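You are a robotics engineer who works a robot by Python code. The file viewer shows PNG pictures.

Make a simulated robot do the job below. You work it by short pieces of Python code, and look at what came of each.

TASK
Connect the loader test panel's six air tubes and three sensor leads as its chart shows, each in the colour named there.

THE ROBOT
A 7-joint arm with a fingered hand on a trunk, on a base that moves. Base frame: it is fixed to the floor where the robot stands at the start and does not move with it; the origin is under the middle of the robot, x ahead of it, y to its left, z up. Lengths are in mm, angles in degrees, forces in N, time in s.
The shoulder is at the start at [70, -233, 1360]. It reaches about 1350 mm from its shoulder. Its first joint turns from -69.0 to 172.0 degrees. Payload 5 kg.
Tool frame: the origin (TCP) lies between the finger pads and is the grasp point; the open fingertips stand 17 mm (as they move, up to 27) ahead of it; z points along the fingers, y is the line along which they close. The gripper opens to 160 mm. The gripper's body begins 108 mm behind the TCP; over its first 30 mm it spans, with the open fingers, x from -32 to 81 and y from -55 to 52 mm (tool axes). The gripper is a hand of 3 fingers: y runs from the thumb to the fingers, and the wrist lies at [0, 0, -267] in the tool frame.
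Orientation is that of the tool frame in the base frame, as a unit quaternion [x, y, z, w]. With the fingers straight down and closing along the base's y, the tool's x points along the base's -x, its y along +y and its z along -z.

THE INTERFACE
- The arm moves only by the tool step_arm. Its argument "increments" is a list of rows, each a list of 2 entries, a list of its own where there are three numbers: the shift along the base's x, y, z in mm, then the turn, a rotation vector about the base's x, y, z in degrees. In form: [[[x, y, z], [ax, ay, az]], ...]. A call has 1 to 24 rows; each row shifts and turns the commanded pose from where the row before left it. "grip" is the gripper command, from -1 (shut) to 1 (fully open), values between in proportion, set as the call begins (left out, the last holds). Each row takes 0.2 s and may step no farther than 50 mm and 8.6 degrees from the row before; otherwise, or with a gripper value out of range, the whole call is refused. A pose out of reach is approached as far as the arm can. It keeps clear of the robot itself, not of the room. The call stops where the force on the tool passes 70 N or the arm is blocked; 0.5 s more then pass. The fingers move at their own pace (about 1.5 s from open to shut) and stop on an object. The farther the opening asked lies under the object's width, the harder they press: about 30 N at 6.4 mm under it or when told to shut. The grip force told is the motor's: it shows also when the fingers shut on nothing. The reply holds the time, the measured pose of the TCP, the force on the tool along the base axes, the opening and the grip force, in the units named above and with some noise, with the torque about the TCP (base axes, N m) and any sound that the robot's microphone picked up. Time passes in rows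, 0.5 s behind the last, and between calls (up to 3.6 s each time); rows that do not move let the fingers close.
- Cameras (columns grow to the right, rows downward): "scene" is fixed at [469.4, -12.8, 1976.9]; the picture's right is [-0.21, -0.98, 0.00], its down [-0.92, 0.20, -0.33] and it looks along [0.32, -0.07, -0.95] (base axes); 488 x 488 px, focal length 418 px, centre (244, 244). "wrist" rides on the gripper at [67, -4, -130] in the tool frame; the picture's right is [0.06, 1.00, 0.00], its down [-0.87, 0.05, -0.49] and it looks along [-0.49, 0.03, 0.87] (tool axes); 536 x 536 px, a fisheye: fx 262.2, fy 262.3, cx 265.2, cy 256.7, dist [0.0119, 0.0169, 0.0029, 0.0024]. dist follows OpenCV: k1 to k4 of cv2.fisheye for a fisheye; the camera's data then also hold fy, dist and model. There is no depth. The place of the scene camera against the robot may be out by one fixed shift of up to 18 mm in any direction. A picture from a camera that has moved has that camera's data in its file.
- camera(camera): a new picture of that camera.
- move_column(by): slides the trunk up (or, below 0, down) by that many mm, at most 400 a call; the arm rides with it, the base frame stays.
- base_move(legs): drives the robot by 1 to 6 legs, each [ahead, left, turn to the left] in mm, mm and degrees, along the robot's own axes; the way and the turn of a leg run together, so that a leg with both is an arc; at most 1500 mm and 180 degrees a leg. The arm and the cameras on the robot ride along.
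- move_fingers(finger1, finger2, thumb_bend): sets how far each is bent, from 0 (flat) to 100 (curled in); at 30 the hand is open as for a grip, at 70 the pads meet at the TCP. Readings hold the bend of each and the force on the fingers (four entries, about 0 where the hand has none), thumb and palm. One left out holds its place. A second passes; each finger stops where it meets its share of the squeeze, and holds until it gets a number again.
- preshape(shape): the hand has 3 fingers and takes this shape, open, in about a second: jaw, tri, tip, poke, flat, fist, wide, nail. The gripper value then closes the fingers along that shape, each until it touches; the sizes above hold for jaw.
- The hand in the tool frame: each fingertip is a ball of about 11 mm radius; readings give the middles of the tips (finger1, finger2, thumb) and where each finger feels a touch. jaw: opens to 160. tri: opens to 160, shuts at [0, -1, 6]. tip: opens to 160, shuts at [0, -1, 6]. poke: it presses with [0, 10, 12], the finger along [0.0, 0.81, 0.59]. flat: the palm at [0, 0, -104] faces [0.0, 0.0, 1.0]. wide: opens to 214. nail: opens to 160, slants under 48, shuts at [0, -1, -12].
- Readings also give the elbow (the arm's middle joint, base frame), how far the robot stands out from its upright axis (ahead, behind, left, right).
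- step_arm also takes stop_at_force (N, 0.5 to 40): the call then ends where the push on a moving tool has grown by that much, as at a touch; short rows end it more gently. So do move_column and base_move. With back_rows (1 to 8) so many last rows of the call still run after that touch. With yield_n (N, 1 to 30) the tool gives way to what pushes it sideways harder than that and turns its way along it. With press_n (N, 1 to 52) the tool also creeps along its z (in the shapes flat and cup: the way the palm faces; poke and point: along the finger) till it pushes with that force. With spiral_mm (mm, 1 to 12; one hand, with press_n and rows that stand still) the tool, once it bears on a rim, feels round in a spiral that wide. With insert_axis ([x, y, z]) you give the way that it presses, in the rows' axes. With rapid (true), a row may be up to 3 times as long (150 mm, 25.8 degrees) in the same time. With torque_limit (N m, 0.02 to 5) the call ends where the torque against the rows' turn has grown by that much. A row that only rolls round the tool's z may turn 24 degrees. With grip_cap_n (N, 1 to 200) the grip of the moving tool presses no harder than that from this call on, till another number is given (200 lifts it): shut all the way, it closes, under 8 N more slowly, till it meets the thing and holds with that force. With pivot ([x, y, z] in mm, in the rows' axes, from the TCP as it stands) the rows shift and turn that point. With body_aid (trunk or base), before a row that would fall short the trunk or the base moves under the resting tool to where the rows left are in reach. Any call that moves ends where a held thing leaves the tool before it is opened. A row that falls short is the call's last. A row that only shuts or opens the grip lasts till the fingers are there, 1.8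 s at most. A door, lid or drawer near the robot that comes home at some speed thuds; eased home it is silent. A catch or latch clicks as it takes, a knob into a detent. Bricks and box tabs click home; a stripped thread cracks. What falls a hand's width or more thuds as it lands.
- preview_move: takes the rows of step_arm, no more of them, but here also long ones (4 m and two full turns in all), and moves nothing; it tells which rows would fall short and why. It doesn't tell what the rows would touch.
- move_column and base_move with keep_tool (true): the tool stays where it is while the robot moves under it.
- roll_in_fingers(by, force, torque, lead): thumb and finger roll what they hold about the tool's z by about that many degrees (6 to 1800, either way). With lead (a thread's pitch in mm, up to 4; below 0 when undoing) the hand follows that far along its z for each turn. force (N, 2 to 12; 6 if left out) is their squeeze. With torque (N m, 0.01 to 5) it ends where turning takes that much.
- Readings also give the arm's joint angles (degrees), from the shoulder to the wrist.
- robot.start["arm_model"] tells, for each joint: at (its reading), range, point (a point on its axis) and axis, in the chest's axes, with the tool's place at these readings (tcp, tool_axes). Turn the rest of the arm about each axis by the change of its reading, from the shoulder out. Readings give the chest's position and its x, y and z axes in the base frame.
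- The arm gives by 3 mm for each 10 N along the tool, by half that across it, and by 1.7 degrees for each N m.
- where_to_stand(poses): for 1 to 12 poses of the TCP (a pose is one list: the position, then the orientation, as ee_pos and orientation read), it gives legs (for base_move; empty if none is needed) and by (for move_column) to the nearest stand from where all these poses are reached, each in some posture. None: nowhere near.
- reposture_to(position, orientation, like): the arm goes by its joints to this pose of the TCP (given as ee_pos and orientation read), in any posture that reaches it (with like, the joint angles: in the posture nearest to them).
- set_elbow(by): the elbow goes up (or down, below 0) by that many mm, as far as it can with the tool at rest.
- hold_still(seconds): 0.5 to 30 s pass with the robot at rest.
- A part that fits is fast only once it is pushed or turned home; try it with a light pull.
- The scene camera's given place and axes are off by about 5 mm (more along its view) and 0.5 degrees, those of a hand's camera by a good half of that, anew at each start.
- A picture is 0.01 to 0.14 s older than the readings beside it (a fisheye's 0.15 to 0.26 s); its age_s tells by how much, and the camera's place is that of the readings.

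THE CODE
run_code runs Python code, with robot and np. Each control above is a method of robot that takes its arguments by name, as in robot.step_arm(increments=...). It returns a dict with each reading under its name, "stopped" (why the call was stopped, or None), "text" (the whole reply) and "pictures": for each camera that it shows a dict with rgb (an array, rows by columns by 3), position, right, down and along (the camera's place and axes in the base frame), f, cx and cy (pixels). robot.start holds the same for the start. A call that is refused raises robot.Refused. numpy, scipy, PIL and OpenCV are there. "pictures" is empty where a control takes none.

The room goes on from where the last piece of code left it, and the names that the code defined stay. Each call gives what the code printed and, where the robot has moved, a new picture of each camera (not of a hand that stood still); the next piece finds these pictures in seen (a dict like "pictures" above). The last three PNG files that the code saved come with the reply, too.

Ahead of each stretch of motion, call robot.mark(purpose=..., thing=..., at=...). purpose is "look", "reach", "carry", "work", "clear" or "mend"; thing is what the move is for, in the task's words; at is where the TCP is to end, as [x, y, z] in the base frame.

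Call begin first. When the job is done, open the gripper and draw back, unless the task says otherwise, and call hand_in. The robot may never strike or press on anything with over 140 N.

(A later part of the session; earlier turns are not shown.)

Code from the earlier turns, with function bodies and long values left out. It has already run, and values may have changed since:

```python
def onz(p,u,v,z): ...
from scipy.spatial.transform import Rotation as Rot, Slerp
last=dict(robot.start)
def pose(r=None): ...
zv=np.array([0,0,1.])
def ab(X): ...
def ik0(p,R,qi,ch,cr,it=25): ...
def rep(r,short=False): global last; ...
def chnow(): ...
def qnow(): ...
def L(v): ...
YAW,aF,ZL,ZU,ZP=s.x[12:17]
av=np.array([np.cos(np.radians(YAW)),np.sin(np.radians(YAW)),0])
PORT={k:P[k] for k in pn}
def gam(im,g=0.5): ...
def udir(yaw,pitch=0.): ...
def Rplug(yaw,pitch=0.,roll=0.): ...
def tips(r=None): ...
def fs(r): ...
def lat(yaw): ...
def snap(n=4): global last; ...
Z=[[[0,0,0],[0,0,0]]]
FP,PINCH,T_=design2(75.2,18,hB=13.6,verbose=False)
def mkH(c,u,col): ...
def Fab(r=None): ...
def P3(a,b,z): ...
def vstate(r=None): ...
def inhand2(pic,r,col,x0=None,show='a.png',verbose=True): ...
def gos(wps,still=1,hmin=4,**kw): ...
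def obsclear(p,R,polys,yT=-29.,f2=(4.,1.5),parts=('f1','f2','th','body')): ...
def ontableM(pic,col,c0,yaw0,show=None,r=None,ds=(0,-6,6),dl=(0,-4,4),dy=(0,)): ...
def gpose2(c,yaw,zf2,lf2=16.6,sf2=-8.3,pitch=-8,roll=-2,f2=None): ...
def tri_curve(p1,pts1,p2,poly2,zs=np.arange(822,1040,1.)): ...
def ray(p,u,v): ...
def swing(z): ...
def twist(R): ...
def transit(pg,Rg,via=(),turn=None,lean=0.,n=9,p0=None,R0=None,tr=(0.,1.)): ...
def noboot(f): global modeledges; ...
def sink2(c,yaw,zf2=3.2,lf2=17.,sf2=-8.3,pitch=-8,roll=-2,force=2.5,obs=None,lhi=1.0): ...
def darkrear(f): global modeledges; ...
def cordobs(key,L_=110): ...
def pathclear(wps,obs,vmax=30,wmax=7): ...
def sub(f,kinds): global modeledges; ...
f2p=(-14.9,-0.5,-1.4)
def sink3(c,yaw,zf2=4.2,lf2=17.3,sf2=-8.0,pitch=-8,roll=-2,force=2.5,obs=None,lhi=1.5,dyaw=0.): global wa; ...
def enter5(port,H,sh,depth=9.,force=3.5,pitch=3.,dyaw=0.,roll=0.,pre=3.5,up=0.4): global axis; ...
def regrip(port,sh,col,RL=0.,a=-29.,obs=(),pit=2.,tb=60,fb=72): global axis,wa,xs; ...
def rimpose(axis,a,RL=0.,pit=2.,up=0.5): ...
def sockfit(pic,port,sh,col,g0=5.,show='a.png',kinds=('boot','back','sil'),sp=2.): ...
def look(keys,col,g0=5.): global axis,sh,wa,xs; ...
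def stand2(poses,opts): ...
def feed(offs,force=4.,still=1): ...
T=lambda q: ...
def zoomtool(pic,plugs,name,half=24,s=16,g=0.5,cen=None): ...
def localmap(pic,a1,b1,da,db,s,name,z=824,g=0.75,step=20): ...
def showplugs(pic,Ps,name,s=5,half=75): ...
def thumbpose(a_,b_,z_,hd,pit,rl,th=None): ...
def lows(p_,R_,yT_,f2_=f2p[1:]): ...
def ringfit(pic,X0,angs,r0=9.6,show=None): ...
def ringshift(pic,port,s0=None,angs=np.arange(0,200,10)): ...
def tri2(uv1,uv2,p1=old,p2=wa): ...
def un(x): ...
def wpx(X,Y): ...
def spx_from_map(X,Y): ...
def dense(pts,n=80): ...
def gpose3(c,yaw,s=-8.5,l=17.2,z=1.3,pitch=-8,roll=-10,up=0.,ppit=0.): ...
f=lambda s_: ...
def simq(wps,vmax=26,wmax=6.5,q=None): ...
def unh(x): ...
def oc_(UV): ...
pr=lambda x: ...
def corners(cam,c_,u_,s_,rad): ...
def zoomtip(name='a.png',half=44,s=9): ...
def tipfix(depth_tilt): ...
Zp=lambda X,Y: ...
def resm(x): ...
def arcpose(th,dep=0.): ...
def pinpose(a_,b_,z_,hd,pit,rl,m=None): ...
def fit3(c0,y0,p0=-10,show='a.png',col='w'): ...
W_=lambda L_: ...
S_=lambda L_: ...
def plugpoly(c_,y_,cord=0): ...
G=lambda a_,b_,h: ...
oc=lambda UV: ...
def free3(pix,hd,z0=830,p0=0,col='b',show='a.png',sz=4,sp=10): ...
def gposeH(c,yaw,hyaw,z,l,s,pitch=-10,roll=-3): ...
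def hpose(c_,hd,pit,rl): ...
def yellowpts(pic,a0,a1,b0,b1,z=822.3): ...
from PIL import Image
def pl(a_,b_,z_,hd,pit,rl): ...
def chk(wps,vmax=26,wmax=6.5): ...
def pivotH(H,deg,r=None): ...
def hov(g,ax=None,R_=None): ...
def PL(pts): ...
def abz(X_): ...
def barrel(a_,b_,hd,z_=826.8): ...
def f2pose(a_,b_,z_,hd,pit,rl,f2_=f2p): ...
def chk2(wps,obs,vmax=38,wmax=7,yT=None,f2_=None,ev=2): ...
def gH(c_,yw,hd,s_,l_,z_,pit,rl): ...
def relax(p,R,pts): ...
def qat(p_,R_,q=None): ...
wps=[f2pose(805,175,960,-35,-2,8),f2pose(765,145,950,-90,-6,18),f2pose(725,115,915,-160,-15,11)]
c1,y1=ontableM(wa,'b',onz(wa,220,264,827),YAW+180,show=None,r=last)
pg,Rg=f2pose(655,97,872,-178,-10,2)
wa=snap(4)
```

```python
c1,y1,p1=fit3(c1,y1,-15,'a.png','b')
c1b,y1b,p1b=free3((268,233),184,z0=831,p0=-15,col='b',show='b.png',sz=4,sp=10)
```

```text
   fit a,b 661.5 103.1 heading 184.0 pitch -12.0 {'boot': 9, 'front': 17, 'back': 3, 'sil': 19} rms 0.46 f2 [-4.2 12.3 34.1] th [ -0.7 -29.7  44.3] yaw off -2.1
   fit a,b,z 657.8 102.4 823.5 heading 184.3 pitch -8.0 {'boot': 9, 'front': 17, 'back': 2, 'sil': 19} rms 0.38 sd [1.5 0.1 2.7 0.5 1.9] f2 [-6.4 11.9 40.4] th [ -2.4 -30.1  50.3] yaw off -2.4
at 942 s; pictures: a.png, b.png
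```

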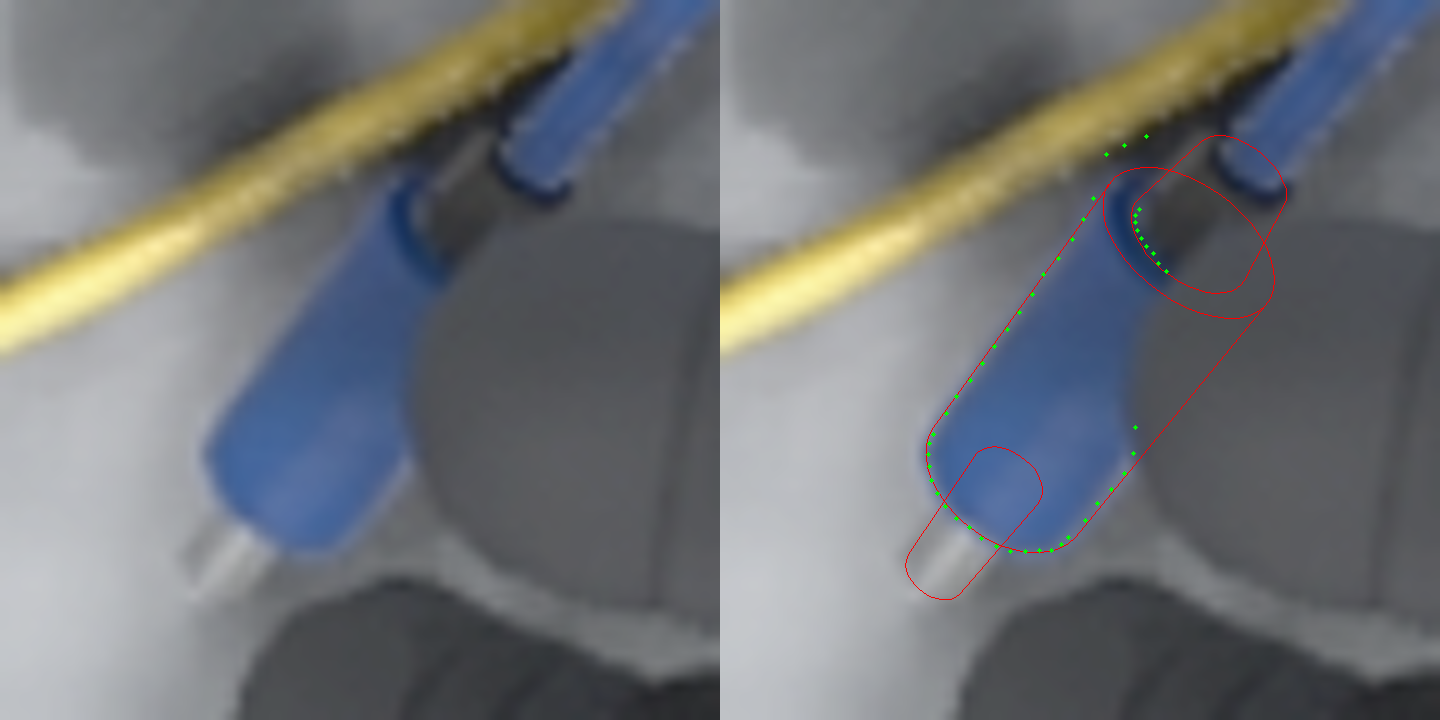

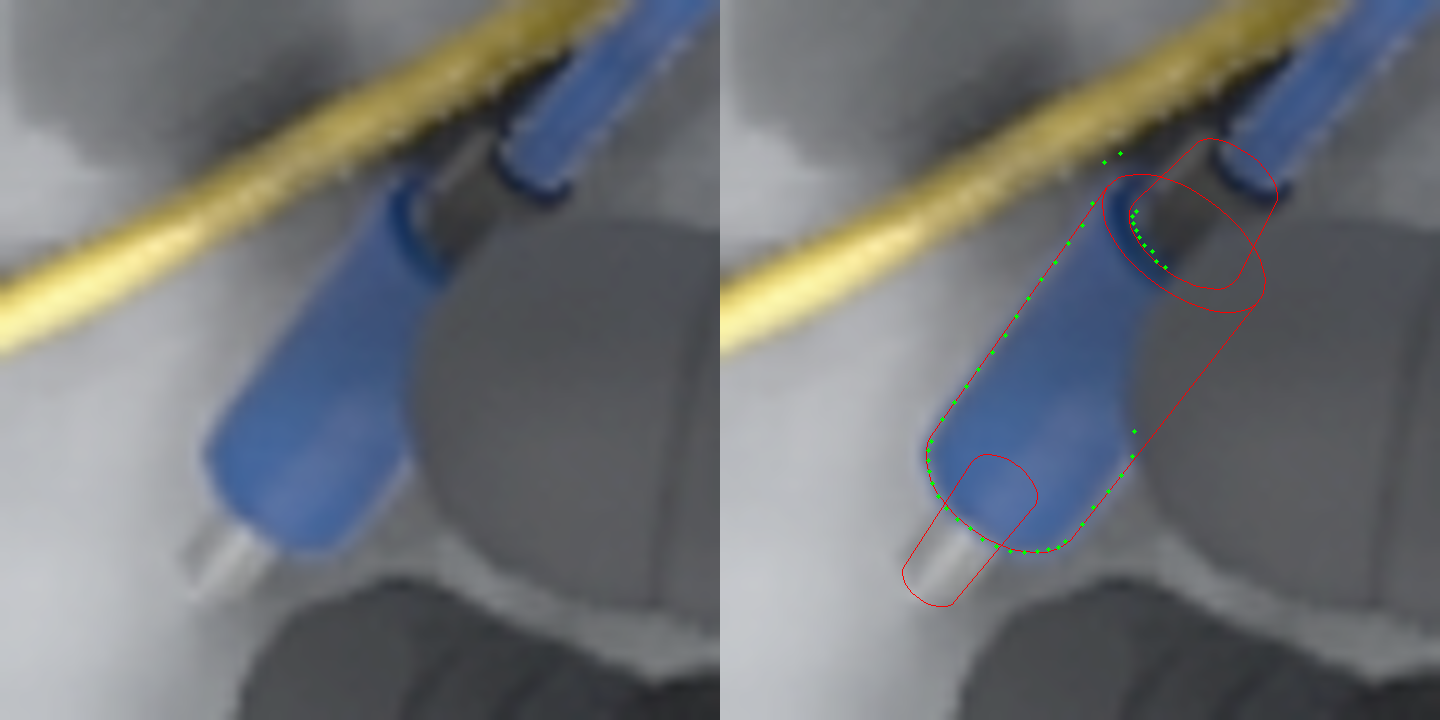

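```python
print(robot.start['arm_model']['range']); print(FP, np.degrees(np.arcsin(FP[2,0])))
yc=[onz(wa,u/4+100,v/4+120,822.5) for u,v in [(515,435),(600,395),(680,350),(780,295),(930,205),(1100,110)]]
print([np.round(ab(q_),1) for q_ in yc]); YC=(yc,2.4)
for pit,rl in [(-8,-2),(-11,-2),(-13,-2),(-11,0),(-11,2)]:
    pg,Rg=gpose2(c1,y1,4.6,17.3,-8,pitch=pit,roll=rl,f2=f2p)
    F_=Rplug(y1,-13); thw=pg+Rg@np.array([0,-33.8,5.3]); thw2=pg+Rg@np.array([0,-27,5.5])
    print(pit,rl,lows(pg,Rg,-33.8),lows(pg,Rg,-27),qat(pg,Rg)[0].round(),'th',(F_.T@(thw-c1)).round(1),(F_.T@(thw2-c1)).round(1),'f2',(F_.T@(pg+Rg@np.array(f2p)-c1)).round(1),obsclear(pg,Rg,[YC],-33.8,f2p[1:]),obsclear(pg,Rg,[YC],-27,f2p[1:]))
```

```text
[[-66.0, 170.0], [-23.0, 147.0], [-147.0, 147.0], [2.0, 144.0], [-84.0, 84.0], [-115.0, 115.0], [-172.0, 172.0]]
[[-0.85 -0.5  -0.17]
 [-0.43  0.84 -0.33]
 [ 0.31 -0.21 -0.93]] 18.0
[array([635.5, 128.9]), array([653.9, 120.4]), array([671.2, 114. ]), array([691.2, 106.6]), array([720.3,  97.5]), array([751.3,  87.3])]
-8 -2 {'f1': 3.1, 'f2': 1.6, 'th': 4.1} {'f1': 3.1, 'f2': 1.6, 'th': 2.0} [  30.    7.   12.   63.   55. -110.   18.] th [ -4.2 -19.3   3.8] [ -6.9 -13.8   0.8] f2 [-8.1 17.3 -0.4] [0.2] [-2.8]
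-11 -2 {'f1': 5.7, 'f2': 1.6, 'th': 3.8} {'f1': 5.7, 'f2': 1.6, 'th': 2.0} [  29.    6.   13.   66.   55. -108.   17.] th [ -4.  -19.3   3.6] [ -6.8 -13.8   0.8] f2 [-8.1 17.3 -0.4] [-0.0] [-2.8]
-13 -2 {'f1': 7.1, 'f2': 1.3, 'th': 3.6} {'f1': 7.1, 'f2': 1.3, 'th': 1.8} [  28.    6.   13.   68.   56. -106.   16.] th [ -3.9 -19.3   3.5] [ -6.8 -13.8   0.8] f2 [-8.1 17.3 -0.4] [-0.2] [-2.9]
-11 0 {'f1': 5.9, 'f2': 1.5, 'th': 2.6} {'f1': 5.9, 'f2': 1.5, 'th': 0.9} [  29.    7.   10.   66.   55. -108.   19.] th [ -3.9 -19.5   2.3] [ -6.8 -13.8  -0.3] f2 [-8.1 17.3 -0.4] [-1.1] [-3.9]
-11 2 {'f1': 5.9, 'f2': 1.1, 'th': 1.1} {'f1': 5.9, 'f2': 1.1, 'th': -0.4} [  29.    8.    8.   66.   56. -108.   20.] th [ -3.9 -19.5   1. ] [ -6.8 -13.8  -1.4] f2 [-8.1 17.3 -0.4] [-2.1] [-4.9]
at 942 s; pictures: none, as the robot has not moved
```

```python
c1=(c1+np.r_[P3(662.3,103.9,0)[:2],c1[2]])/2
r=rep(robot.move_fingers(thumb_bend=59.5,finger2=75.2)); fs(r)
kw=dict(sf2=-8,pitch=-11,roll=-3,f2=f2p)
wps=[gpose2(c1,y1,4.7+17,17.9,**kw)]
r=gos(wps,still=3,vmax=14)
wa=snap(4); c1,y1,p1=fit3(c1,y1,-13,'a.png','b'); fs(r)
```

```text
ee_pos [675.8, 5.5, 870.9] | contact_force [-0.5, -0.4, -0.2] | moment [0.0, -0.01, 0.0] | opening 40.1 | grip_force 0.0 | joint angles [27.1, 10.6, 1.6, 73.2, 56.1, -115.6, 27.7] | elbow [227.2, -105.7, 1072.4]  
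     ['mean force: [-0.09, 0.15, 0.11]']
   tips [[15.0, 17.6, -9.6], [-15.4, -0.3, -1.0], [0.2, -34.3, 4.3]] [71.0, 75.0, 59.0] ff [0.0, 0.0, 0.0, 0.0, 0.0, 0.0] dist 37.8
sim end q [  29.    7.   12.   68.   55. -110.   18.] min margin 0 min clear 188 rows 5
   hand clear start 202 min 196 end 196
ee_pos [689.2, -4.6, 846.0] | contact_force [0.7, 0.1, -0.3] | moment [-0.01, -0.03, -0.02] | opening 40.1 | grip_force 0.0 | joint angles [28.7, 7.0, 11.5, 68.9, 54.2, -111.0, 18.2] | elbow [230.4, -72.5, 1071.4]  
     ['mean force: [0.01, -0.31, 0.61]', "joints allow a turn about the tool's z of: [160.0, -280.0]"]
   fit a,b 663.8 102.8 heading 183.6 pitch -15.2 {'boot': 17, 'front': 17, 'back': 2, 'sil': 26} rms 0.37 f2 [-10.8  17.5  12.6] th [ -7.3 -19.6  19. ] yaw off 0.7
   tips [[15.0, 17.6, -9.6], [-15.4, -0.3, -1.0], [0.2, -34.3, 4.3]] [71.0, 75.0, 59.0] ff [0.0, 0.1, 0.0, 0.0, 0.1, 0.0] dist 37.8
at 944 s; pictures: scene, wrist, a.png
```

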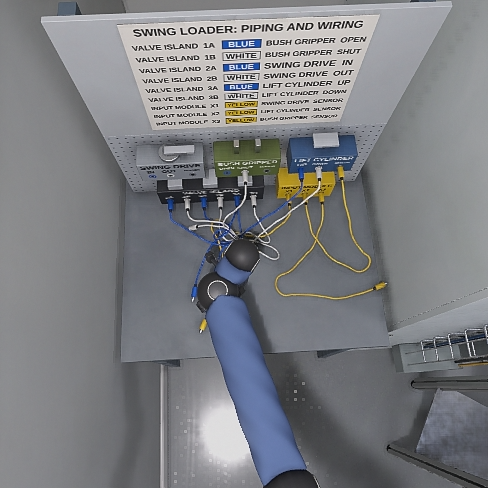

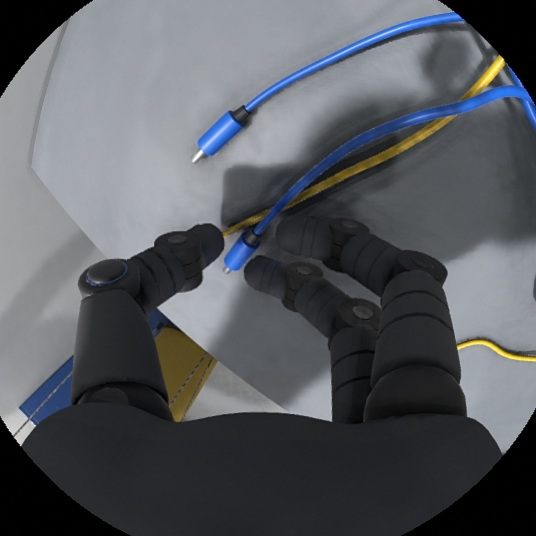

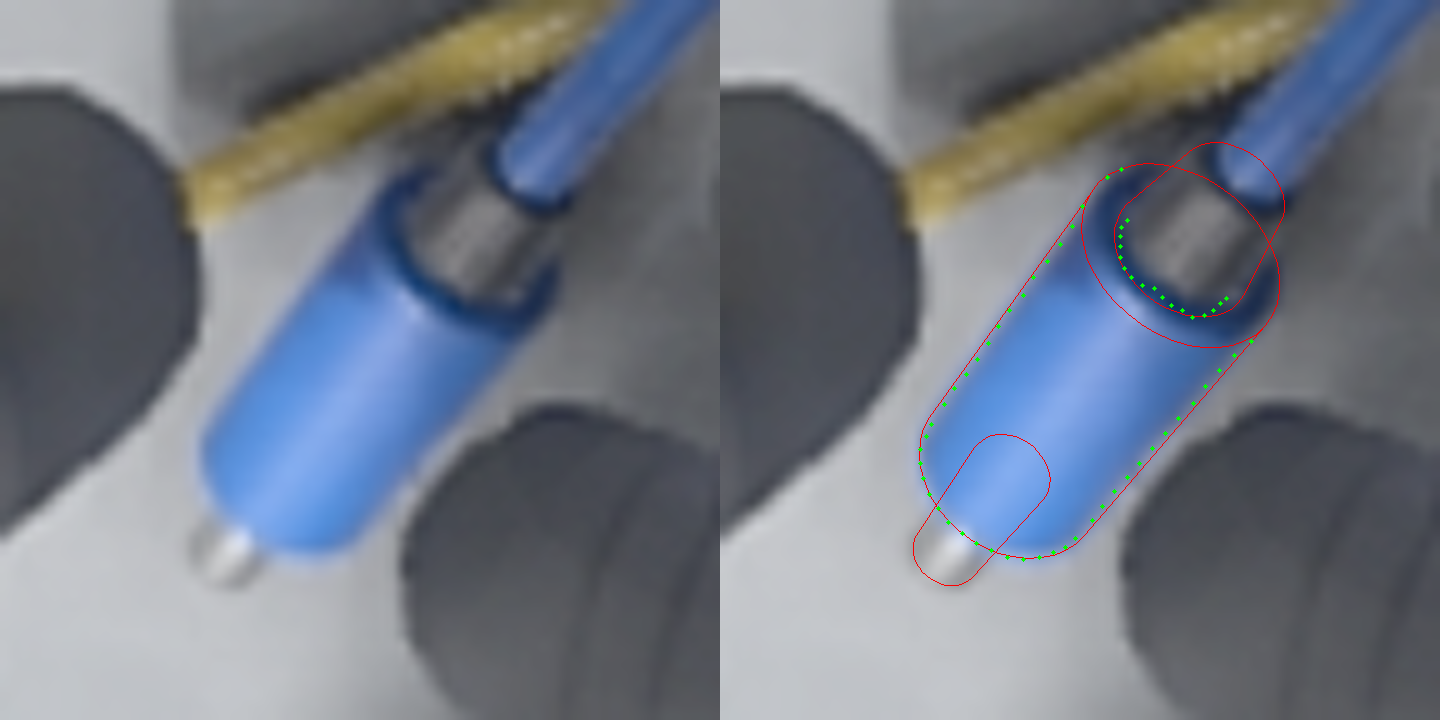

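```python
kw=dict(sf2=-7.3,pitch=-11.5,roll=-3,f2=f2p)
wps=[gpose2(c1,y1,4.9+5,17.8,**kw),gpose2(c1,y1,4.9,17.4,**kw)]
r=gos(wps,still=3,vmax=6,stop_at_force=2.5); fs(r); Fab(r)
wa=snap(4); c1b,y1b,p1b=fit3(c1,y1,-15,'a.png','b'); print(lows(*pose(),last['fingertips'][2][1]))
```

```text
sim end q [  29.    6.   14.   67.   54. -107.   16.] min margin 5 min clear 172 rows 5
   hand clear start 193 min 194 end 197
ee_pos [690.5, -5.3, 832.5] | contact_force [0.4, -0.5, 0.0] | moment [0.02, -0.01, 0.02] | opening 40.1 | grip_force 0.0 | joint angles [28.6, 5.8, 13.4, 68.2, 54.6, -108.3, 17.4] | elbow [224.0, -63.5, 1071.7]  
     ['mean force: [0.08, 0.23, 0.05]', "joints allow a turn about the tool's z of: [170.0, -290.0]"]
   tips [[15.0, 17.6, -9.6], [-15.4, -0.3, -1.0], [0.2, -34.3, 4.3]] [71.0, 75.0, 59.0] ff [0.0, 0.0, 0.1, 0.0, 0.1, 0.0] dist 37.8
   F mean a,b,z [0.  0.2 0. ] now [ 0.5 -0.4  0. ]
   fit a,b 662.5 102.3 heading 183.4 pitch -15.9 {'boot': 17, 'front': 17, 'back': 1, 'sil': 26} rms 0.44 f2 [-6.7 17.3 -0.9] th [ -3.7 -19.9   5.3] yaw off -0.1
{'f1': 6.5, 'f2': 2.5, 'th': 5.6}
at 946 s; pictures: scene, wrist, a.png
```

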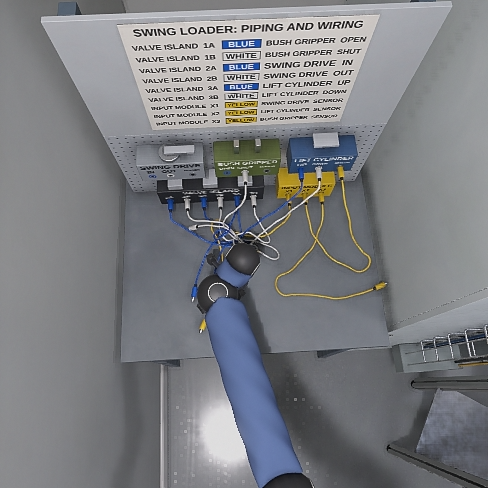

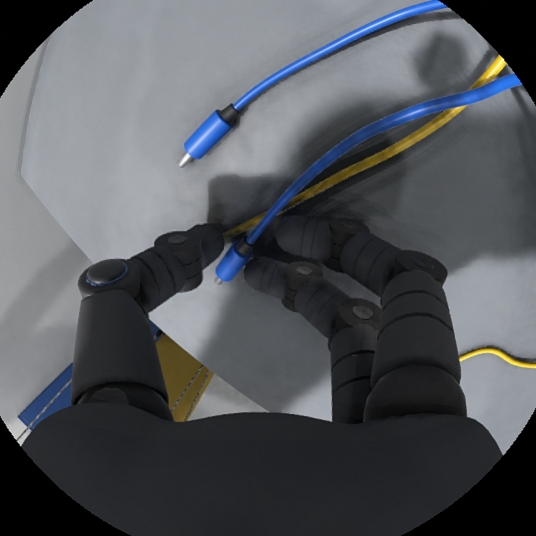

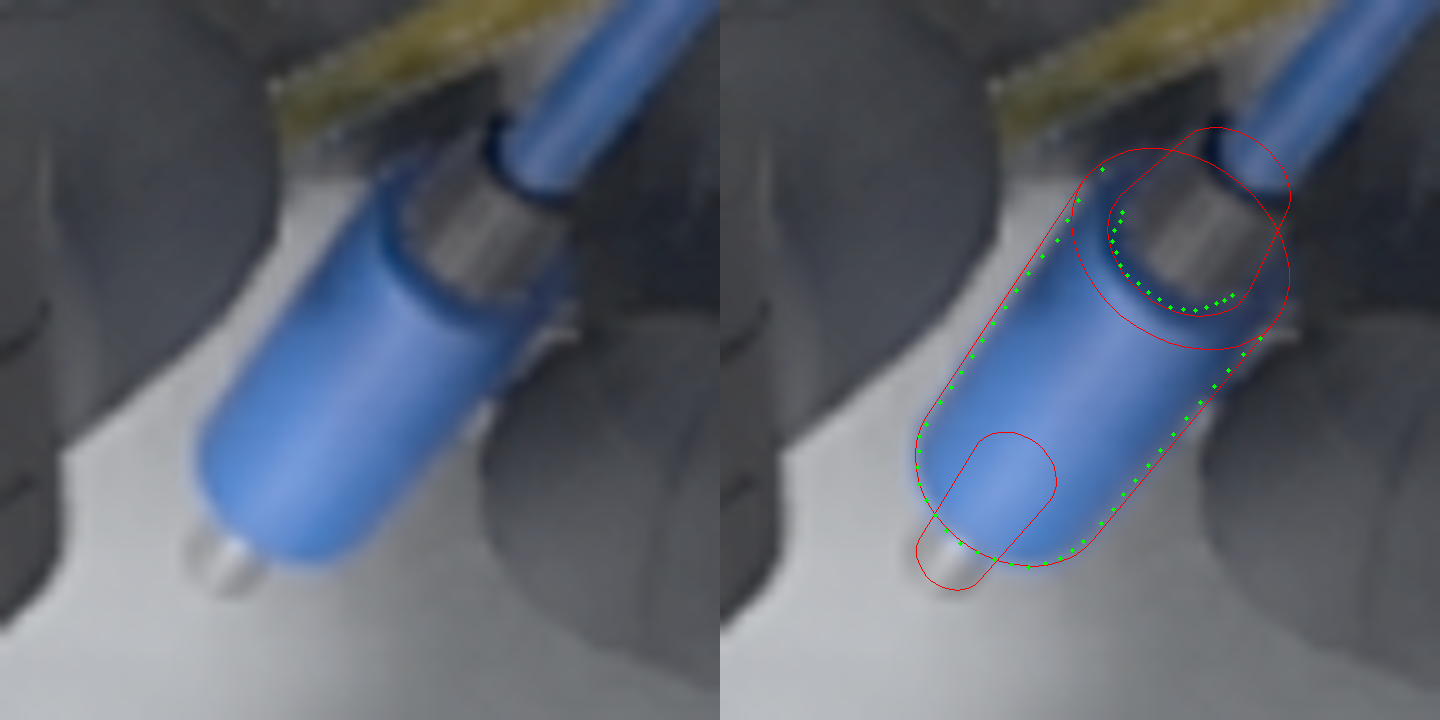

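```python
p,R=pose(); f2w=p+R@np.array(f2p)
R_=Rot.from_rotvec(udir(y1b,-11)*np.radians(1.5)).as_matrix()@R; p_=f2w-zv*1.1-udir(y1b)*0.6-R_@np.array(f2p)
r=rep(robot.step_arm(increments=[[L(p_-p),L(Rot.from_matrix(R_@R.T).as_rotvec(degrees=True))]]+Z,stop_at_force=2.5))
r=rep(robot.move_fingers(thumb_bend=63,finger2=76)); fs(r); Fab(r); vstate()
r=rep(robot.move_fingers(thumb_bend=65.5,finger2=79.5)); fs(r); Fab(r); vstate()
wa=snap(4); c_,u_,xh=inhand2(wa,last,'b')
```

```text
ee_pos [689.8, -6.4, 831.3] | contact_force [0.1, -0.1, 0.8] | moment [0.03, 0.01, 0.0] | opening 40.1 | grip_force 0.1 | joint angles [28.5, 6.4, 11.4, 67.8, 54.7, -108.1, 18.7] | elbow [226.0, -68.1, 1073.8]  
     ["joints allow a turn about the tool's z of: [170.0, -290.0]"]
ee_pos [690.8, -7.4, 832.0] | contact_force [0.4, 0.9, 3.3] | moment [0.06, 0.04, 0.0] | opening 32.1 | grip_force 8.7 | joint angles [28.6, 6.4, 11.6, 67.8, 54.7, -108.2, 18.7] | elbow [229.9, -69.6, 1071.8]  
     ['mean force: [-0.71, 0.65, 2.19]', 'touch: [-, [-9.9, -4.5, 0.4], [-5.4, -17.6, 5.2]]']
   tips [[15.0, 17.6, -9.6], [-15.3, 0.4, -2.0], [0.4, -25.3, 5.3]] [71.0, 75.0, 64.0] ff [0.1, 8.7, 0.0, 0.0, 8.8, 0.0] dist 31.0
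   F mean a,b,z [-0.8  0.5  2.2] now [0.3 0.9 3.3]
   dist 31.0  f2 touch offset [ 5.4 -4.9  2.4] 7.7  thumb offset [-5.8  7.7 -0.1]
ee_pos [690.6, -6.9, 832.0] | contact_force [1.4, 0.1, 2.2] | moment [0.01, 0.04, 0.0] | opening 32.7 | grip_force 6.5 | joint angles [28.6, 6.4, 11.6, 67.8, 54.7, -108.2, 18.7] | elbow [228.4, -72.9, 1073.1]  
     ['mean force: [-0.72, 0.25, 4.29]', 'touch: [-, [-10.6, -6.0, 4.7], [-5.4, -17.9, 3.7]]']
   tips [[15.0, 17.6, -9.6], [-14.7, -0.2, -3.2], [-0.3, -26.7, 5.4]] [71.0, 76.0, 64.0] ff [0.0, 7.2, 0.0, 0.0, 5.6, 0.1] dist 31.4
   F mean a,b,z [-0.7  0.1  4.3] now [1.4 0.3 2.2]
   dist 31.4  f2 touch offset [ 4.1 -5.8  7.9] 10.6  thumb offset [-5.1  8.8 -1.7]
inhand c [-15.92 -16.76   8.26] phi,tilt [27.45 16.04] sd [1.2  0.23 1.79 0.49 0.94] dT 16.0 d2 16.5 dM 1.5 s_T -23.5 s_2 -25.3 tip [-39.63 -29.07  15.94] {'boot': 12, 'front': 17, 'back': 0, 'sil': 10} rms 0.33
at 950 s; pictures: scene, wrist, a.png
```

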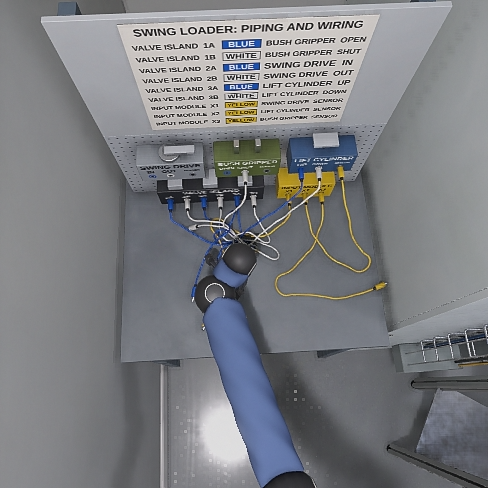

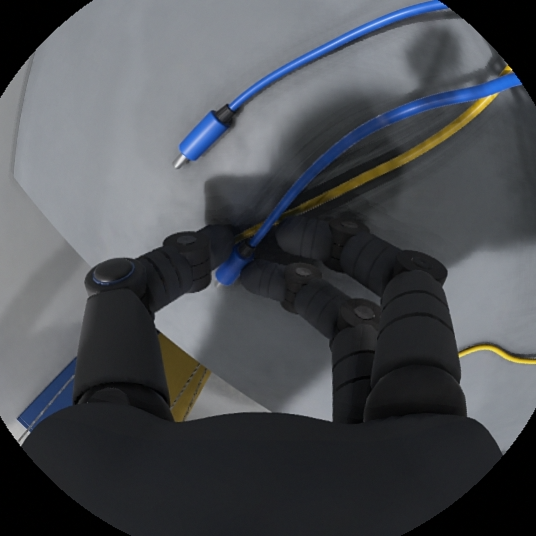

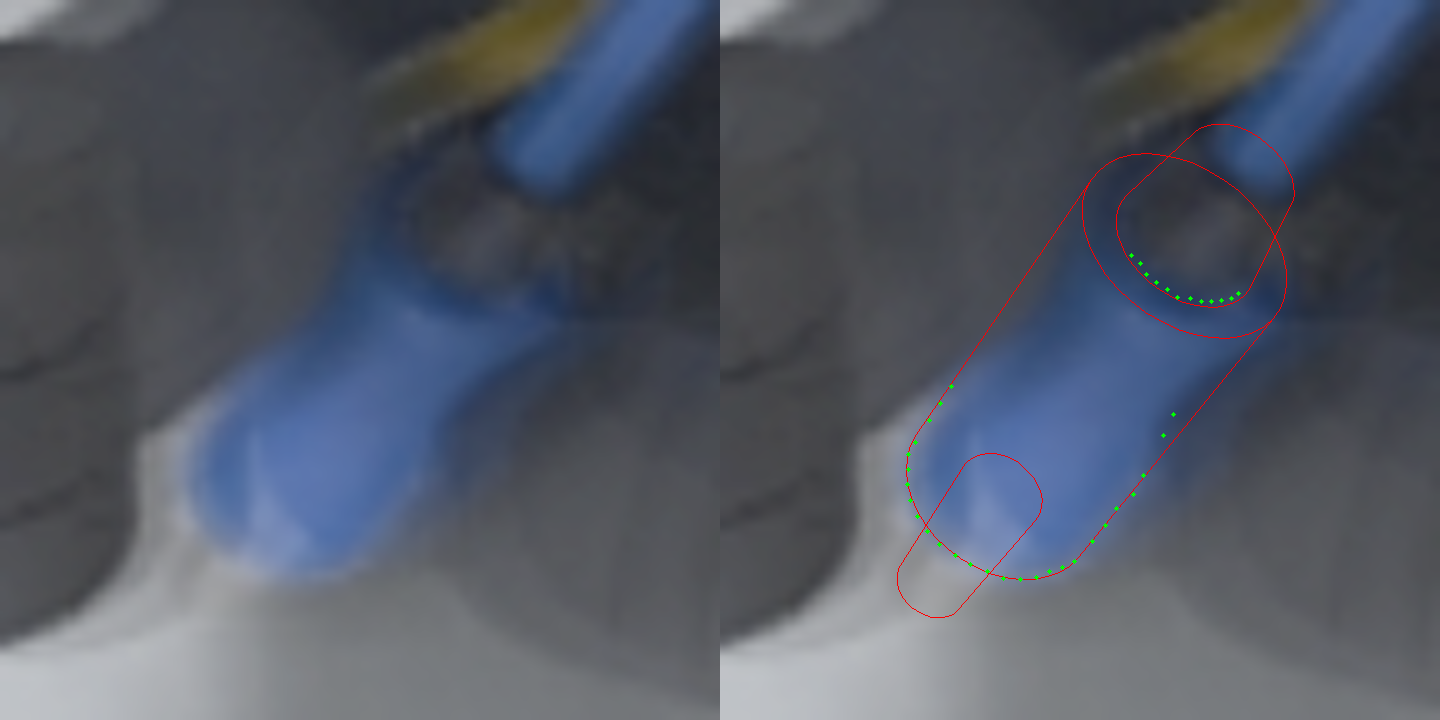

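```python
r=rep(robot.hold_still(seconds=0.5)); fs(r); Fab(r); vstate()
wa=snap(4); c_,u_,xh=inhand2(wa,last,'b')
Image.fromarray(gam(wa['rgb'][180:330,170:320],0.7)).resize((900,900),Image.BICUBIC).save('b.png')
```

```text
ee_pos [689.3, -6.4, 831.2] | contact_force [-0.8, 1.2, 2.6] | moment [0.08, 0.02, -0.02] | opening 32.1 | grip_force 9.8 | joint angles [28.6, 6.4, 11.6, 67.8, 54.7, -108.2, 18.7] | elbow [223.6, -69.6, 1072.5]  
     ['mean force: [-0.69, 0.95, 2.07]', 'touch: [-, [-8.8, -5.9, 3.6], [-5.4, -17.1, 4.2]]']
   tips [[15.0, 17.6, -9.6], [-14.7, -0.2, -3.2], [0.0, -24.9, 4.8]] [71.0, 76.0, 63.0] ff [0.0, 9.8, 0.0, 0.0, 8.8, 0.0] dist 29.8
   F mean a,b,z [-0.8  0.8  2.1] now [-1.   1.1  2.6]
   dist 29.8  f2 touch offset [ 5.9 -5.7  6.8] 10.7  thumb offset [-5.4  7.8 -0.6]
inhand c [-15.42 -15.09   7.49] phi,tilt [28.89 16.92] sd [0.98 0.18 1.47 0.39 0.8 ] dT 16.0 d2 15.0 dM 1.2 s_T -23.0 s_2 -24.4 tip [-38.7  -27.94  15.58] {'boot': 17, 'front': 17, 'back': 2, 'sil': 8} rms 0.26
at 950 s; pictures: scene, wrist, a.png, b.png
```

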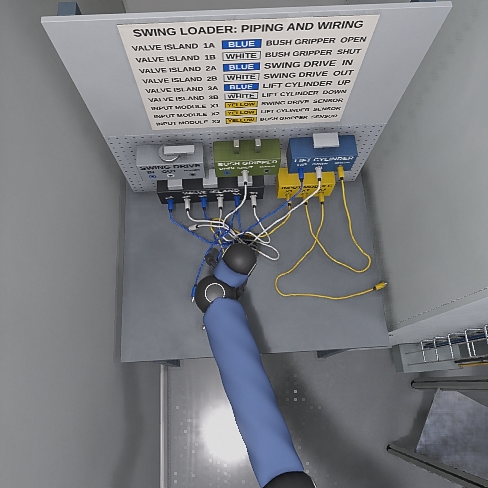

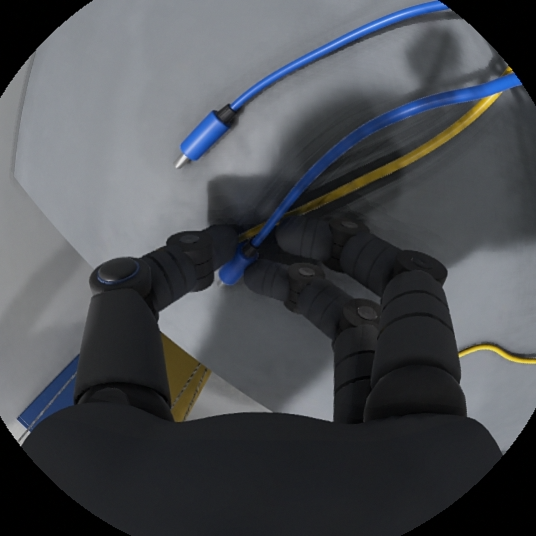

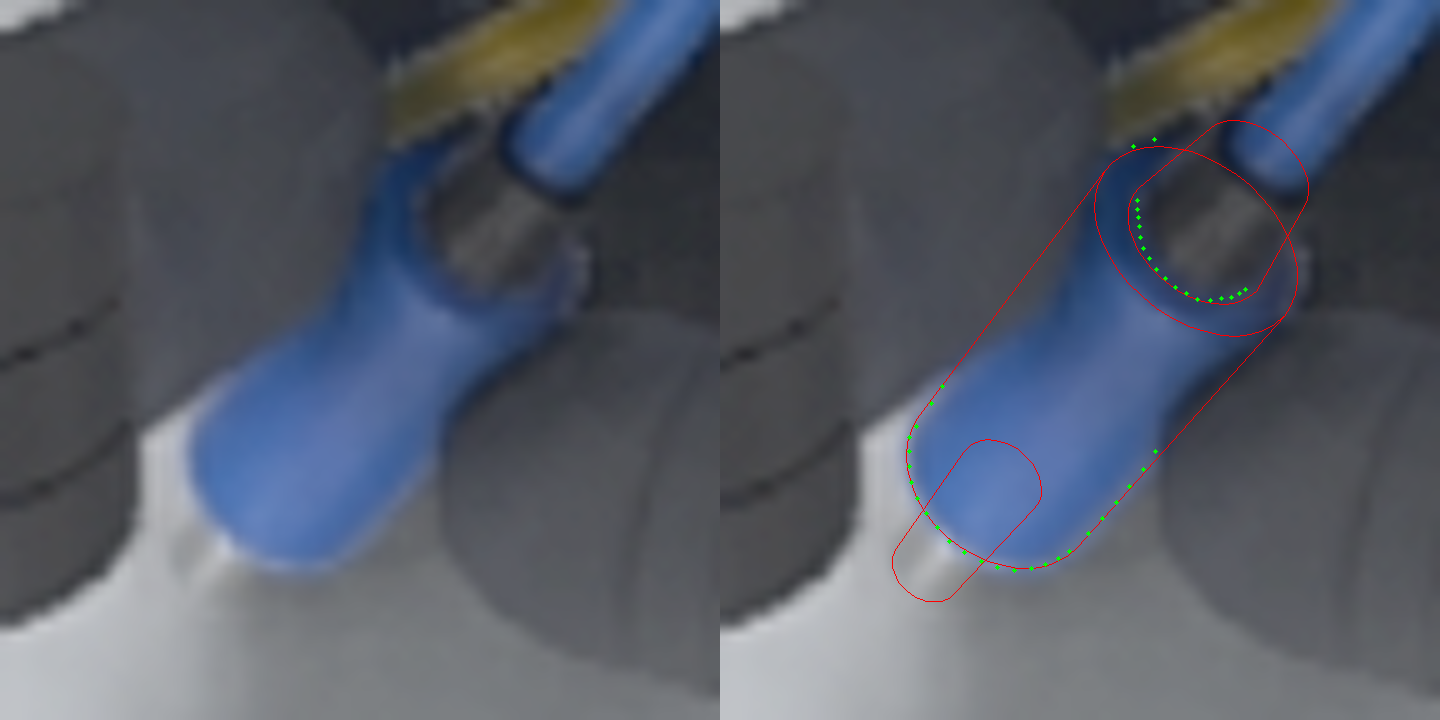

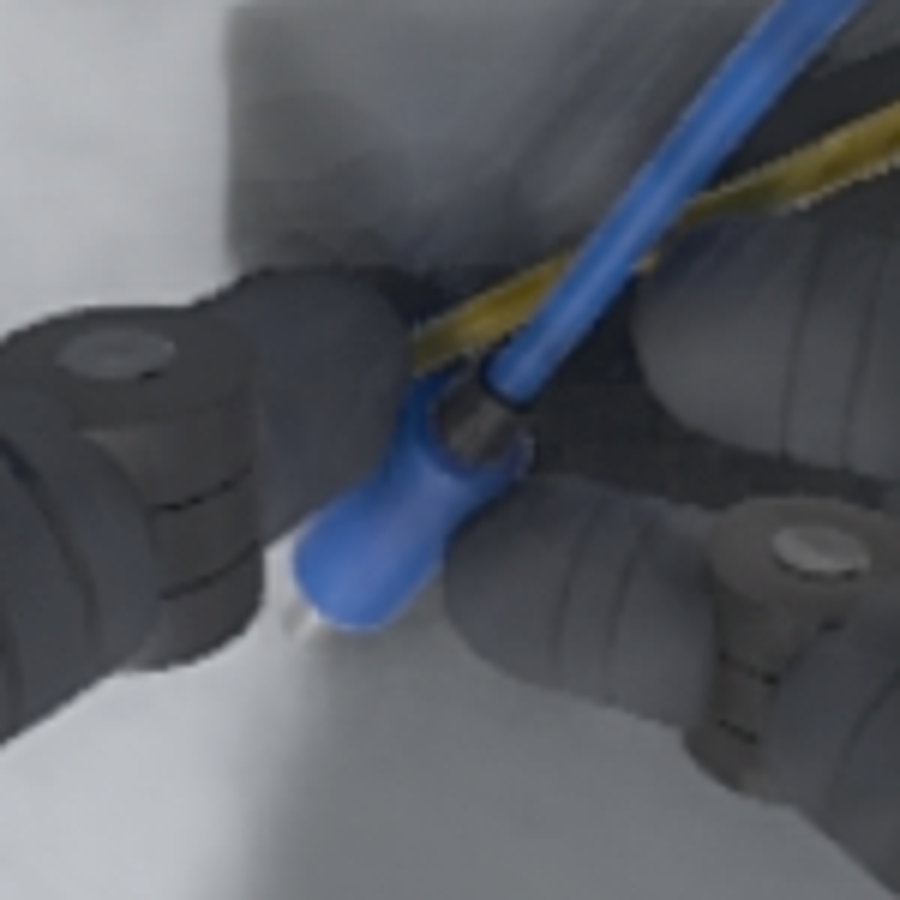

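```python
H=mkH(c_,u_,'b'); p,R=pose(); cw=p+R@H['c']; uw=R@H['u']; yw=np.degrees(np.arctan2(uw[1],uw[0])); print(abz(cw),'hd',yw-YAW,'pitch',np.degrees(np.arcsin(uw[2])))
pin=cw-uw*9.5; print('pinch',abz(pin)); T=tips(); print([abz(t) for t in T]); print(lows(p,R,last['fingertips'][2][1],last['fingertips'][1][1:]))
yc=[onz(wa,u/6+170,v/6+180,822.5) for u,v in [(420,347),(500,303),(560,277),(700,205),(800,170),(890,128)]]
for q_ in yc: print(np.round(ab(q_),1), 's,l',np.round([(q_-pin)@udir(yw),(q_-pin)@lat(yw)],1))
print(np.round(ab(onz(wa,350,186,822.5)),1),np.round(ab(onz(wa,420,150,822.5)),1))
```

```text
[661.8  98.9 826.3] hd 182.81149507274375 pitch -9.820209199706042
pinch [671.1  99.4 827.9]
[array([707.3,  86.7, 834.6]), array([672.1,  85.2, 832.7]), array([669.4, 114.9, 831.7])]
{'f1': 5.5, 'f2': 2.6, 'th': 0.5}
[675.5 108.1] s,l [-4.7 -8.5]
[685.3 105. ] s,l [-14.4  -4.9]
[691.7 102.4] s,l [-20.7  -2. ]
[706.8  97.3] s,l [-35.5   3.8]
[715.8  92.9] s,l [-44.3   8.7]
[724.4  89.8] s,l [-52.8  12.2]
[742.3  83.7] [782.1  71.7]
at 950 s; pictures: none, as the robot has not moved
```

```python
robot.mark(purpose='carry',thing='free end of the blue tube from 1A',at=L(PORT['Gopen']-av*30))
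r=rep(robot.step_arm(increments=[[L(zv*3),[0,0,0]],[L(zv*5-udir(yw)*3),[0,0,0]]]+Z*3)); fs(r); Fab(r); vstate()
wa=snap(4); c_,u_,xh=inhand2(wa,last,'b',xh)
H=mkH(c_,u_,'b'); p,R=pose(); cw=p+R@H['c']; uw=R@H['u']; yw=np.degrees(np.arctan2(uw[1],uw[0])); print(abz(cw),'hd',yw-YAW,'pitch',np.degrees(np.arcsin(uw[2])))
Image.fromarray(gam(wa['rgb'][130:330,170:370],0.7)).resize((1000,1000),Image.BICUBIC).save('b.png')
```

```text
ee_pos [693.3, -7.6, 838.9] | contact_force [1.1, -0.4, -1.2] | moment [-0.02, 0.01, -0.02] | opening 31.3 | grip_force 9.8 | joint angles [28.7, 6.9, 11.0, 68.2, 54.6, -108.9, 19.2] | elbow [231.5, -69.7, 1073.2]  
     ['mean force: [-0.16, 0.24, -0.02]', 'touch: [-, [-10.0, -5.6, 3.6], [-5.4, -17.5, 3.7]]', "joints allow a turn about the tool's z of: [170.0, -290.0]"]
   tips [[15.0, 17.6, -9.6], [-15.6, 1.2, -3.7], [0.0, -24.9, 4.8]] [71.0, 75.0, 64.0] ff [0.0, 10.2, 0.0, 0.1, 9.4, 0.1] dist 31.6
   F mean a,b,z [-0.2  0.2 -0. ] now [ 1.1 -0.2 -1.2]
   dist 31.6  f2 touch offset [ 5.6 -6.8  7.3] 11.4  thumb offset [-5.4  7.4 -1.1]
inhand c [-15.12 -14.57   7.2 ] phi,tilt [29.31 16.85] sd [0.96 0.18 1.48 0.35 0.82] dT 16.4 d2 16.3 dM 1.5 s_T -22.3 s_2 -23.9 tip [-38.32 -27.59  15.26] {'boot': 17, 'front': 17, 'back': 3, 'sil': 10} rms 0.31
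[665.5  98.9 834.8] hd 182.4524486107434 pitch -9.720076565434326
at 952 s; pictures: scene, wrist, a.png, b.png
```

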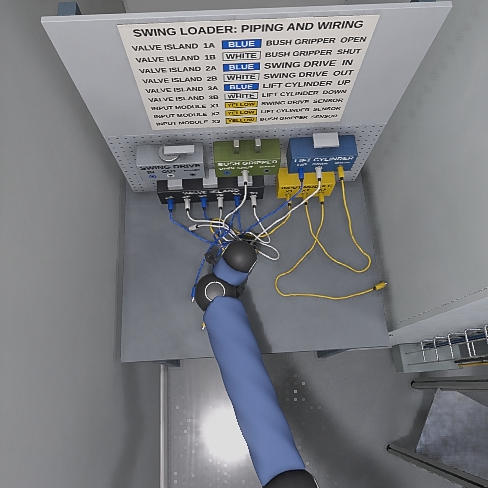

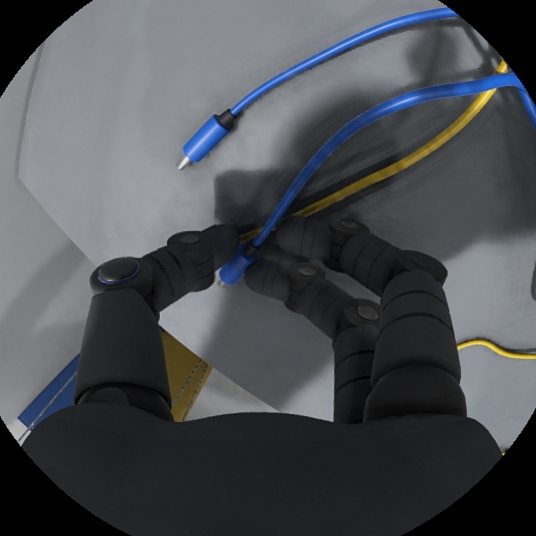

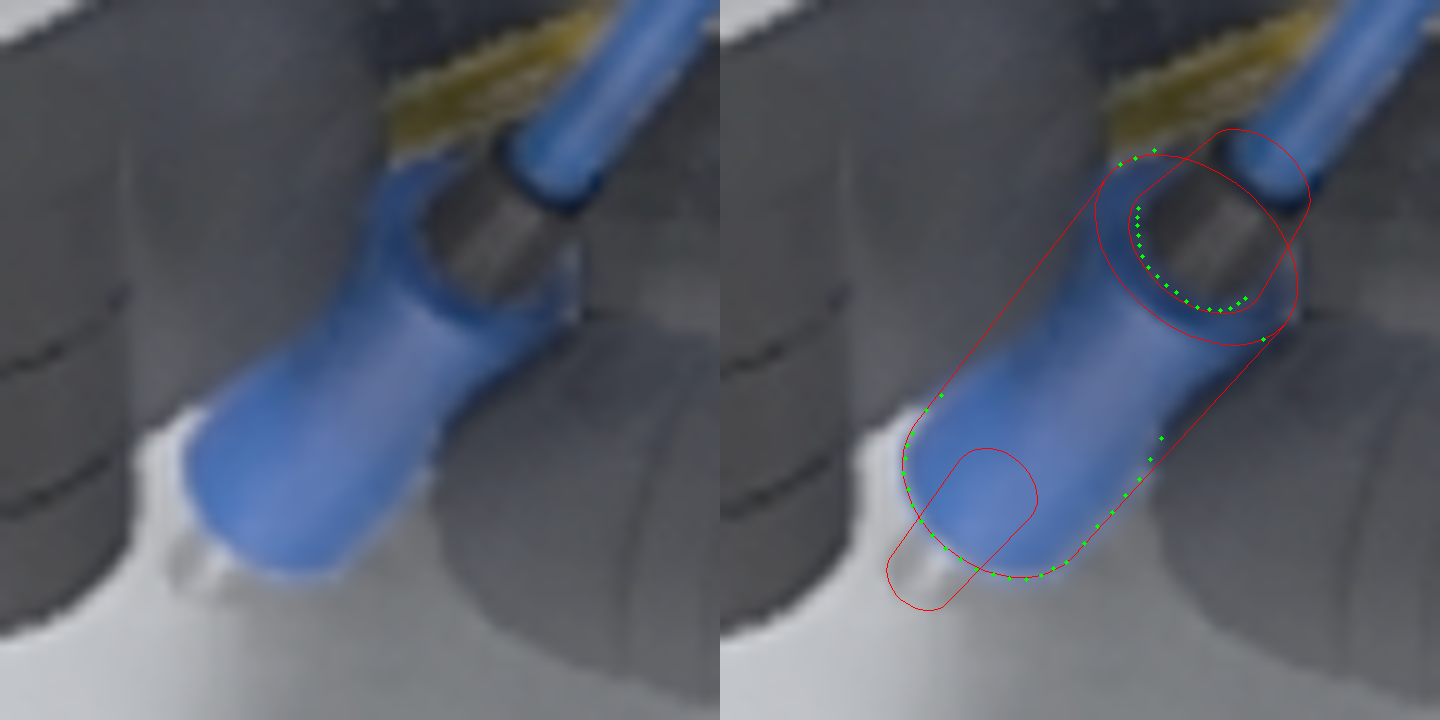

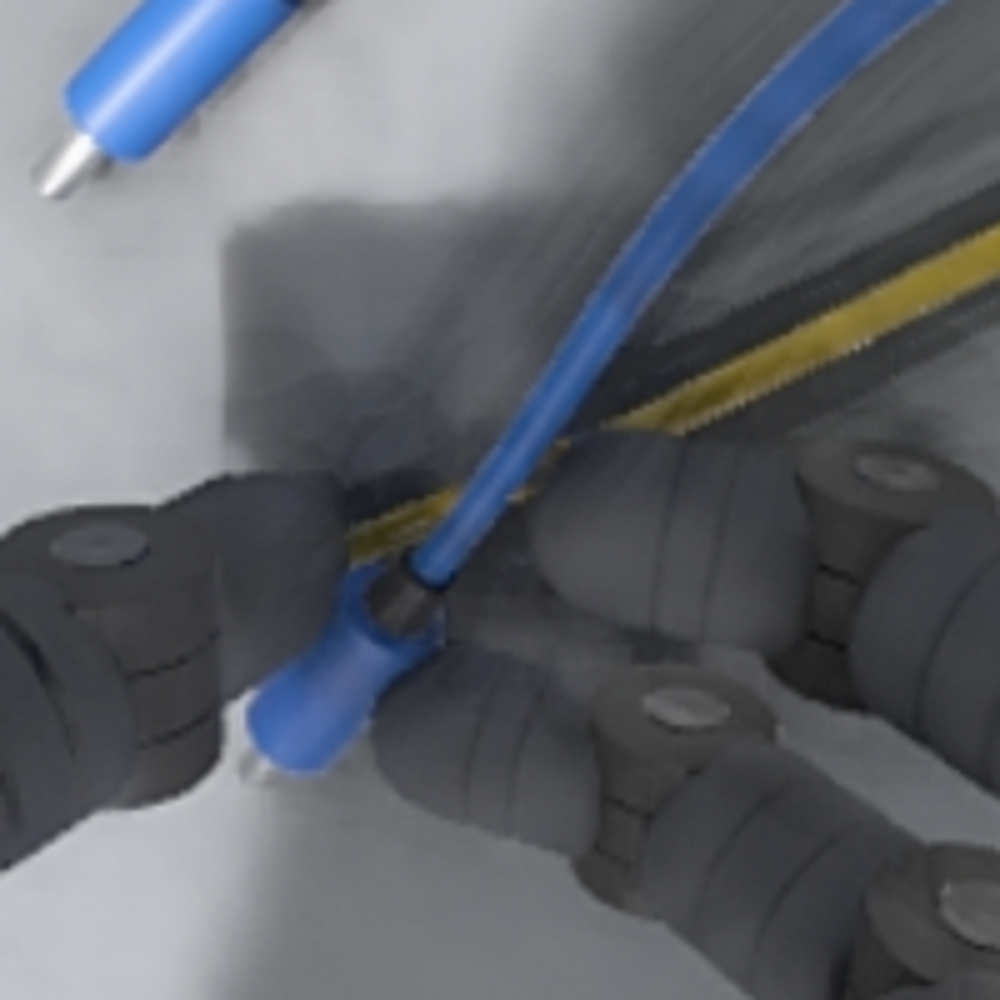

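```python
yc=np.array([onz(wa,(u+.5)/5-.5+170,(v+.5)/5-.5+130,822.4) for u,v in [(357,545),(445,507),(660,411),(800,340),(990,250)]])
print([np.round(ab(q_),1) for q_ in yc])
d_=yc[0]-yc[2]; yh=np.degrees(np.arctan2(d_[1],d_[0])); print('cord heading',(yh-YAW)%360)
YC=(list(yc),2.4)
pin_t=H['c']-H['u']*8.5
for a_,hd in [(680,170),(690,168),(700,168)]:
    b_=np.interp(a_,ab(yc)[0],ab(yc)[1])
    R_=Rplug(YAW+hd,-12,0)@H['F'].T; p_=P3(a_,b_,831.8)-R_@pin_t
    p2=p_-zv*3.3
    print(a_,round(b_,1),hd,lows(p2,R_,-26,(-0.5,-2)),[abz(p2+R_@np.array(t)) for t in last['fingertips']],obsclear(p2,R_,[YC]+list(barrel(712.4,162.3,169)),-30,(-0.5,-2)),qat(p2,R_)[0].round())
```

```text
[array([673.6, 107.6]), array([686.1, 102.5]), array([714.1,  91.6]), array([731.6,  85.9]), array([754.1,  78.1])]
cord heading 158.38631238622523
680 105.0 170 {'f1': 8.0, 'f2': 2.1, 'th': 0.5} [array([712.6,  85.2, 837.1]), array([677.8,  89.7, 833.9]), array([682.1, 120.9, 831.8])] [0.3, 26.9, 28.2] [  29.    5.   12.   68.   61. -103.   25.]
690 100.9 168 {'f1': 8.0, 'f2': 2.1, 'th': 0.5} [array([721.9,  80. , 837.1]), array([687.3,  85.8, 833.9]), array([692.6, 116.8, 831.8])] [0.4, 26.2, 30.0] [  30.    5.   13.   67.   61. -102.   25.]
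700 97.1 168 {'f1': 8.0, 'f2': 2.1, 'th': 0.5} [array([731.9,  76.1, 837.1]), array([697.3,  81.9, 833.9]), array([702.6, 112.9, 831.8])] [0.4, 27.8, 32.7] [  31.    5.   15.   65.   61. -101.   25.]
at 952 s; pictures: none, as the robot has not moved
```

```python
robot.mark(purpose='mend',thing='free end of the blue tube: seat the pinch deeper',at=L(P3(690,101,832)))
a_=689; b_=np.interp(a_,ab(yc)[0],ab(yc)[1]); hd=168
R_=Rplug(YAW+hd,-12,-1)@H['F'].T; p_=P3(a_,b_,832.0)-R_@pin_t
r=gos([(p_+zv*4.5,R_),(p_,R_)],still=3,vmax=8,wmax=5,stop_at_force=2.5); fs(r); Fab(r); vstate()
wa=snap(4); c_,u_,xh=inhand2(wa,last,'b',xh)
p,R=pose(); print(abz(p+R@(c_-u_*8.5)))
Image.fromarray(gam(wa['rgb'][130:330,170:370],0.7)).resize((1000,1000),Image.BICUBIC).save('b.png')
```

```text
sim end q [  29.    5.   14.   68.   61. -102.   25.] min margin 7 min clear 178 rows 6
   hand clear start 195 min 188 end 188
ee_pos [707.0, -10.0, 836.0] | contact_force [0.3, 0.2, 1.5] | moment [0.02, -0.01, -0.01] | opening 31.2 | grip_force 10.0 | joint angles [28.7, 5.0, 13.2, 69.4, 61.3, -103.1, 25.7] | elbow [225.2, -53.5, 1074.6]  
     ['mean force: [0.24, 0.2, 0.39]', 'touch: [-, [-10.2, -4.7, 3.1], [-5.8, -16.7, 4.4]]', "joints allow a turn about the tool's z of: [160.0, -310.0]"]
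   tips [[15.0, 17.6, -9.6], [-15.6, 1.2, -3.7], [0.0, -24.9, 4.8]] [71.0, 76.0, 64.0] ff [0.0, 10.1, 0.1, 0.0, 9.5, 0.0] dist 31.6
   F mean a,b,z [0.2 0.2 0.4] now [0.3 0.2 1.5]
   dist 31.6  f2 touch offset [ 5.4 -5.9  6.8] 10.5  thumb offset [-5.8  8.2 -0.4]
inhand c [-15.2  -14.59   7.24] phi,tilt [28.88 16.4 ] sd [0.74 0.14 1.12 0.35 0.66] dT 16.4 d2 16.4 dM 1.0 s_T -22.5 s_2 -23.9 tip [-38.55 -27.47  15.09] {'boot': 17, 'front': 17, 'back': 2, 'sil': 10} rms 0.29
[688.2 100.6 832. ]
at 954 s; pictures: scene, wrist, a.png, b.png
```

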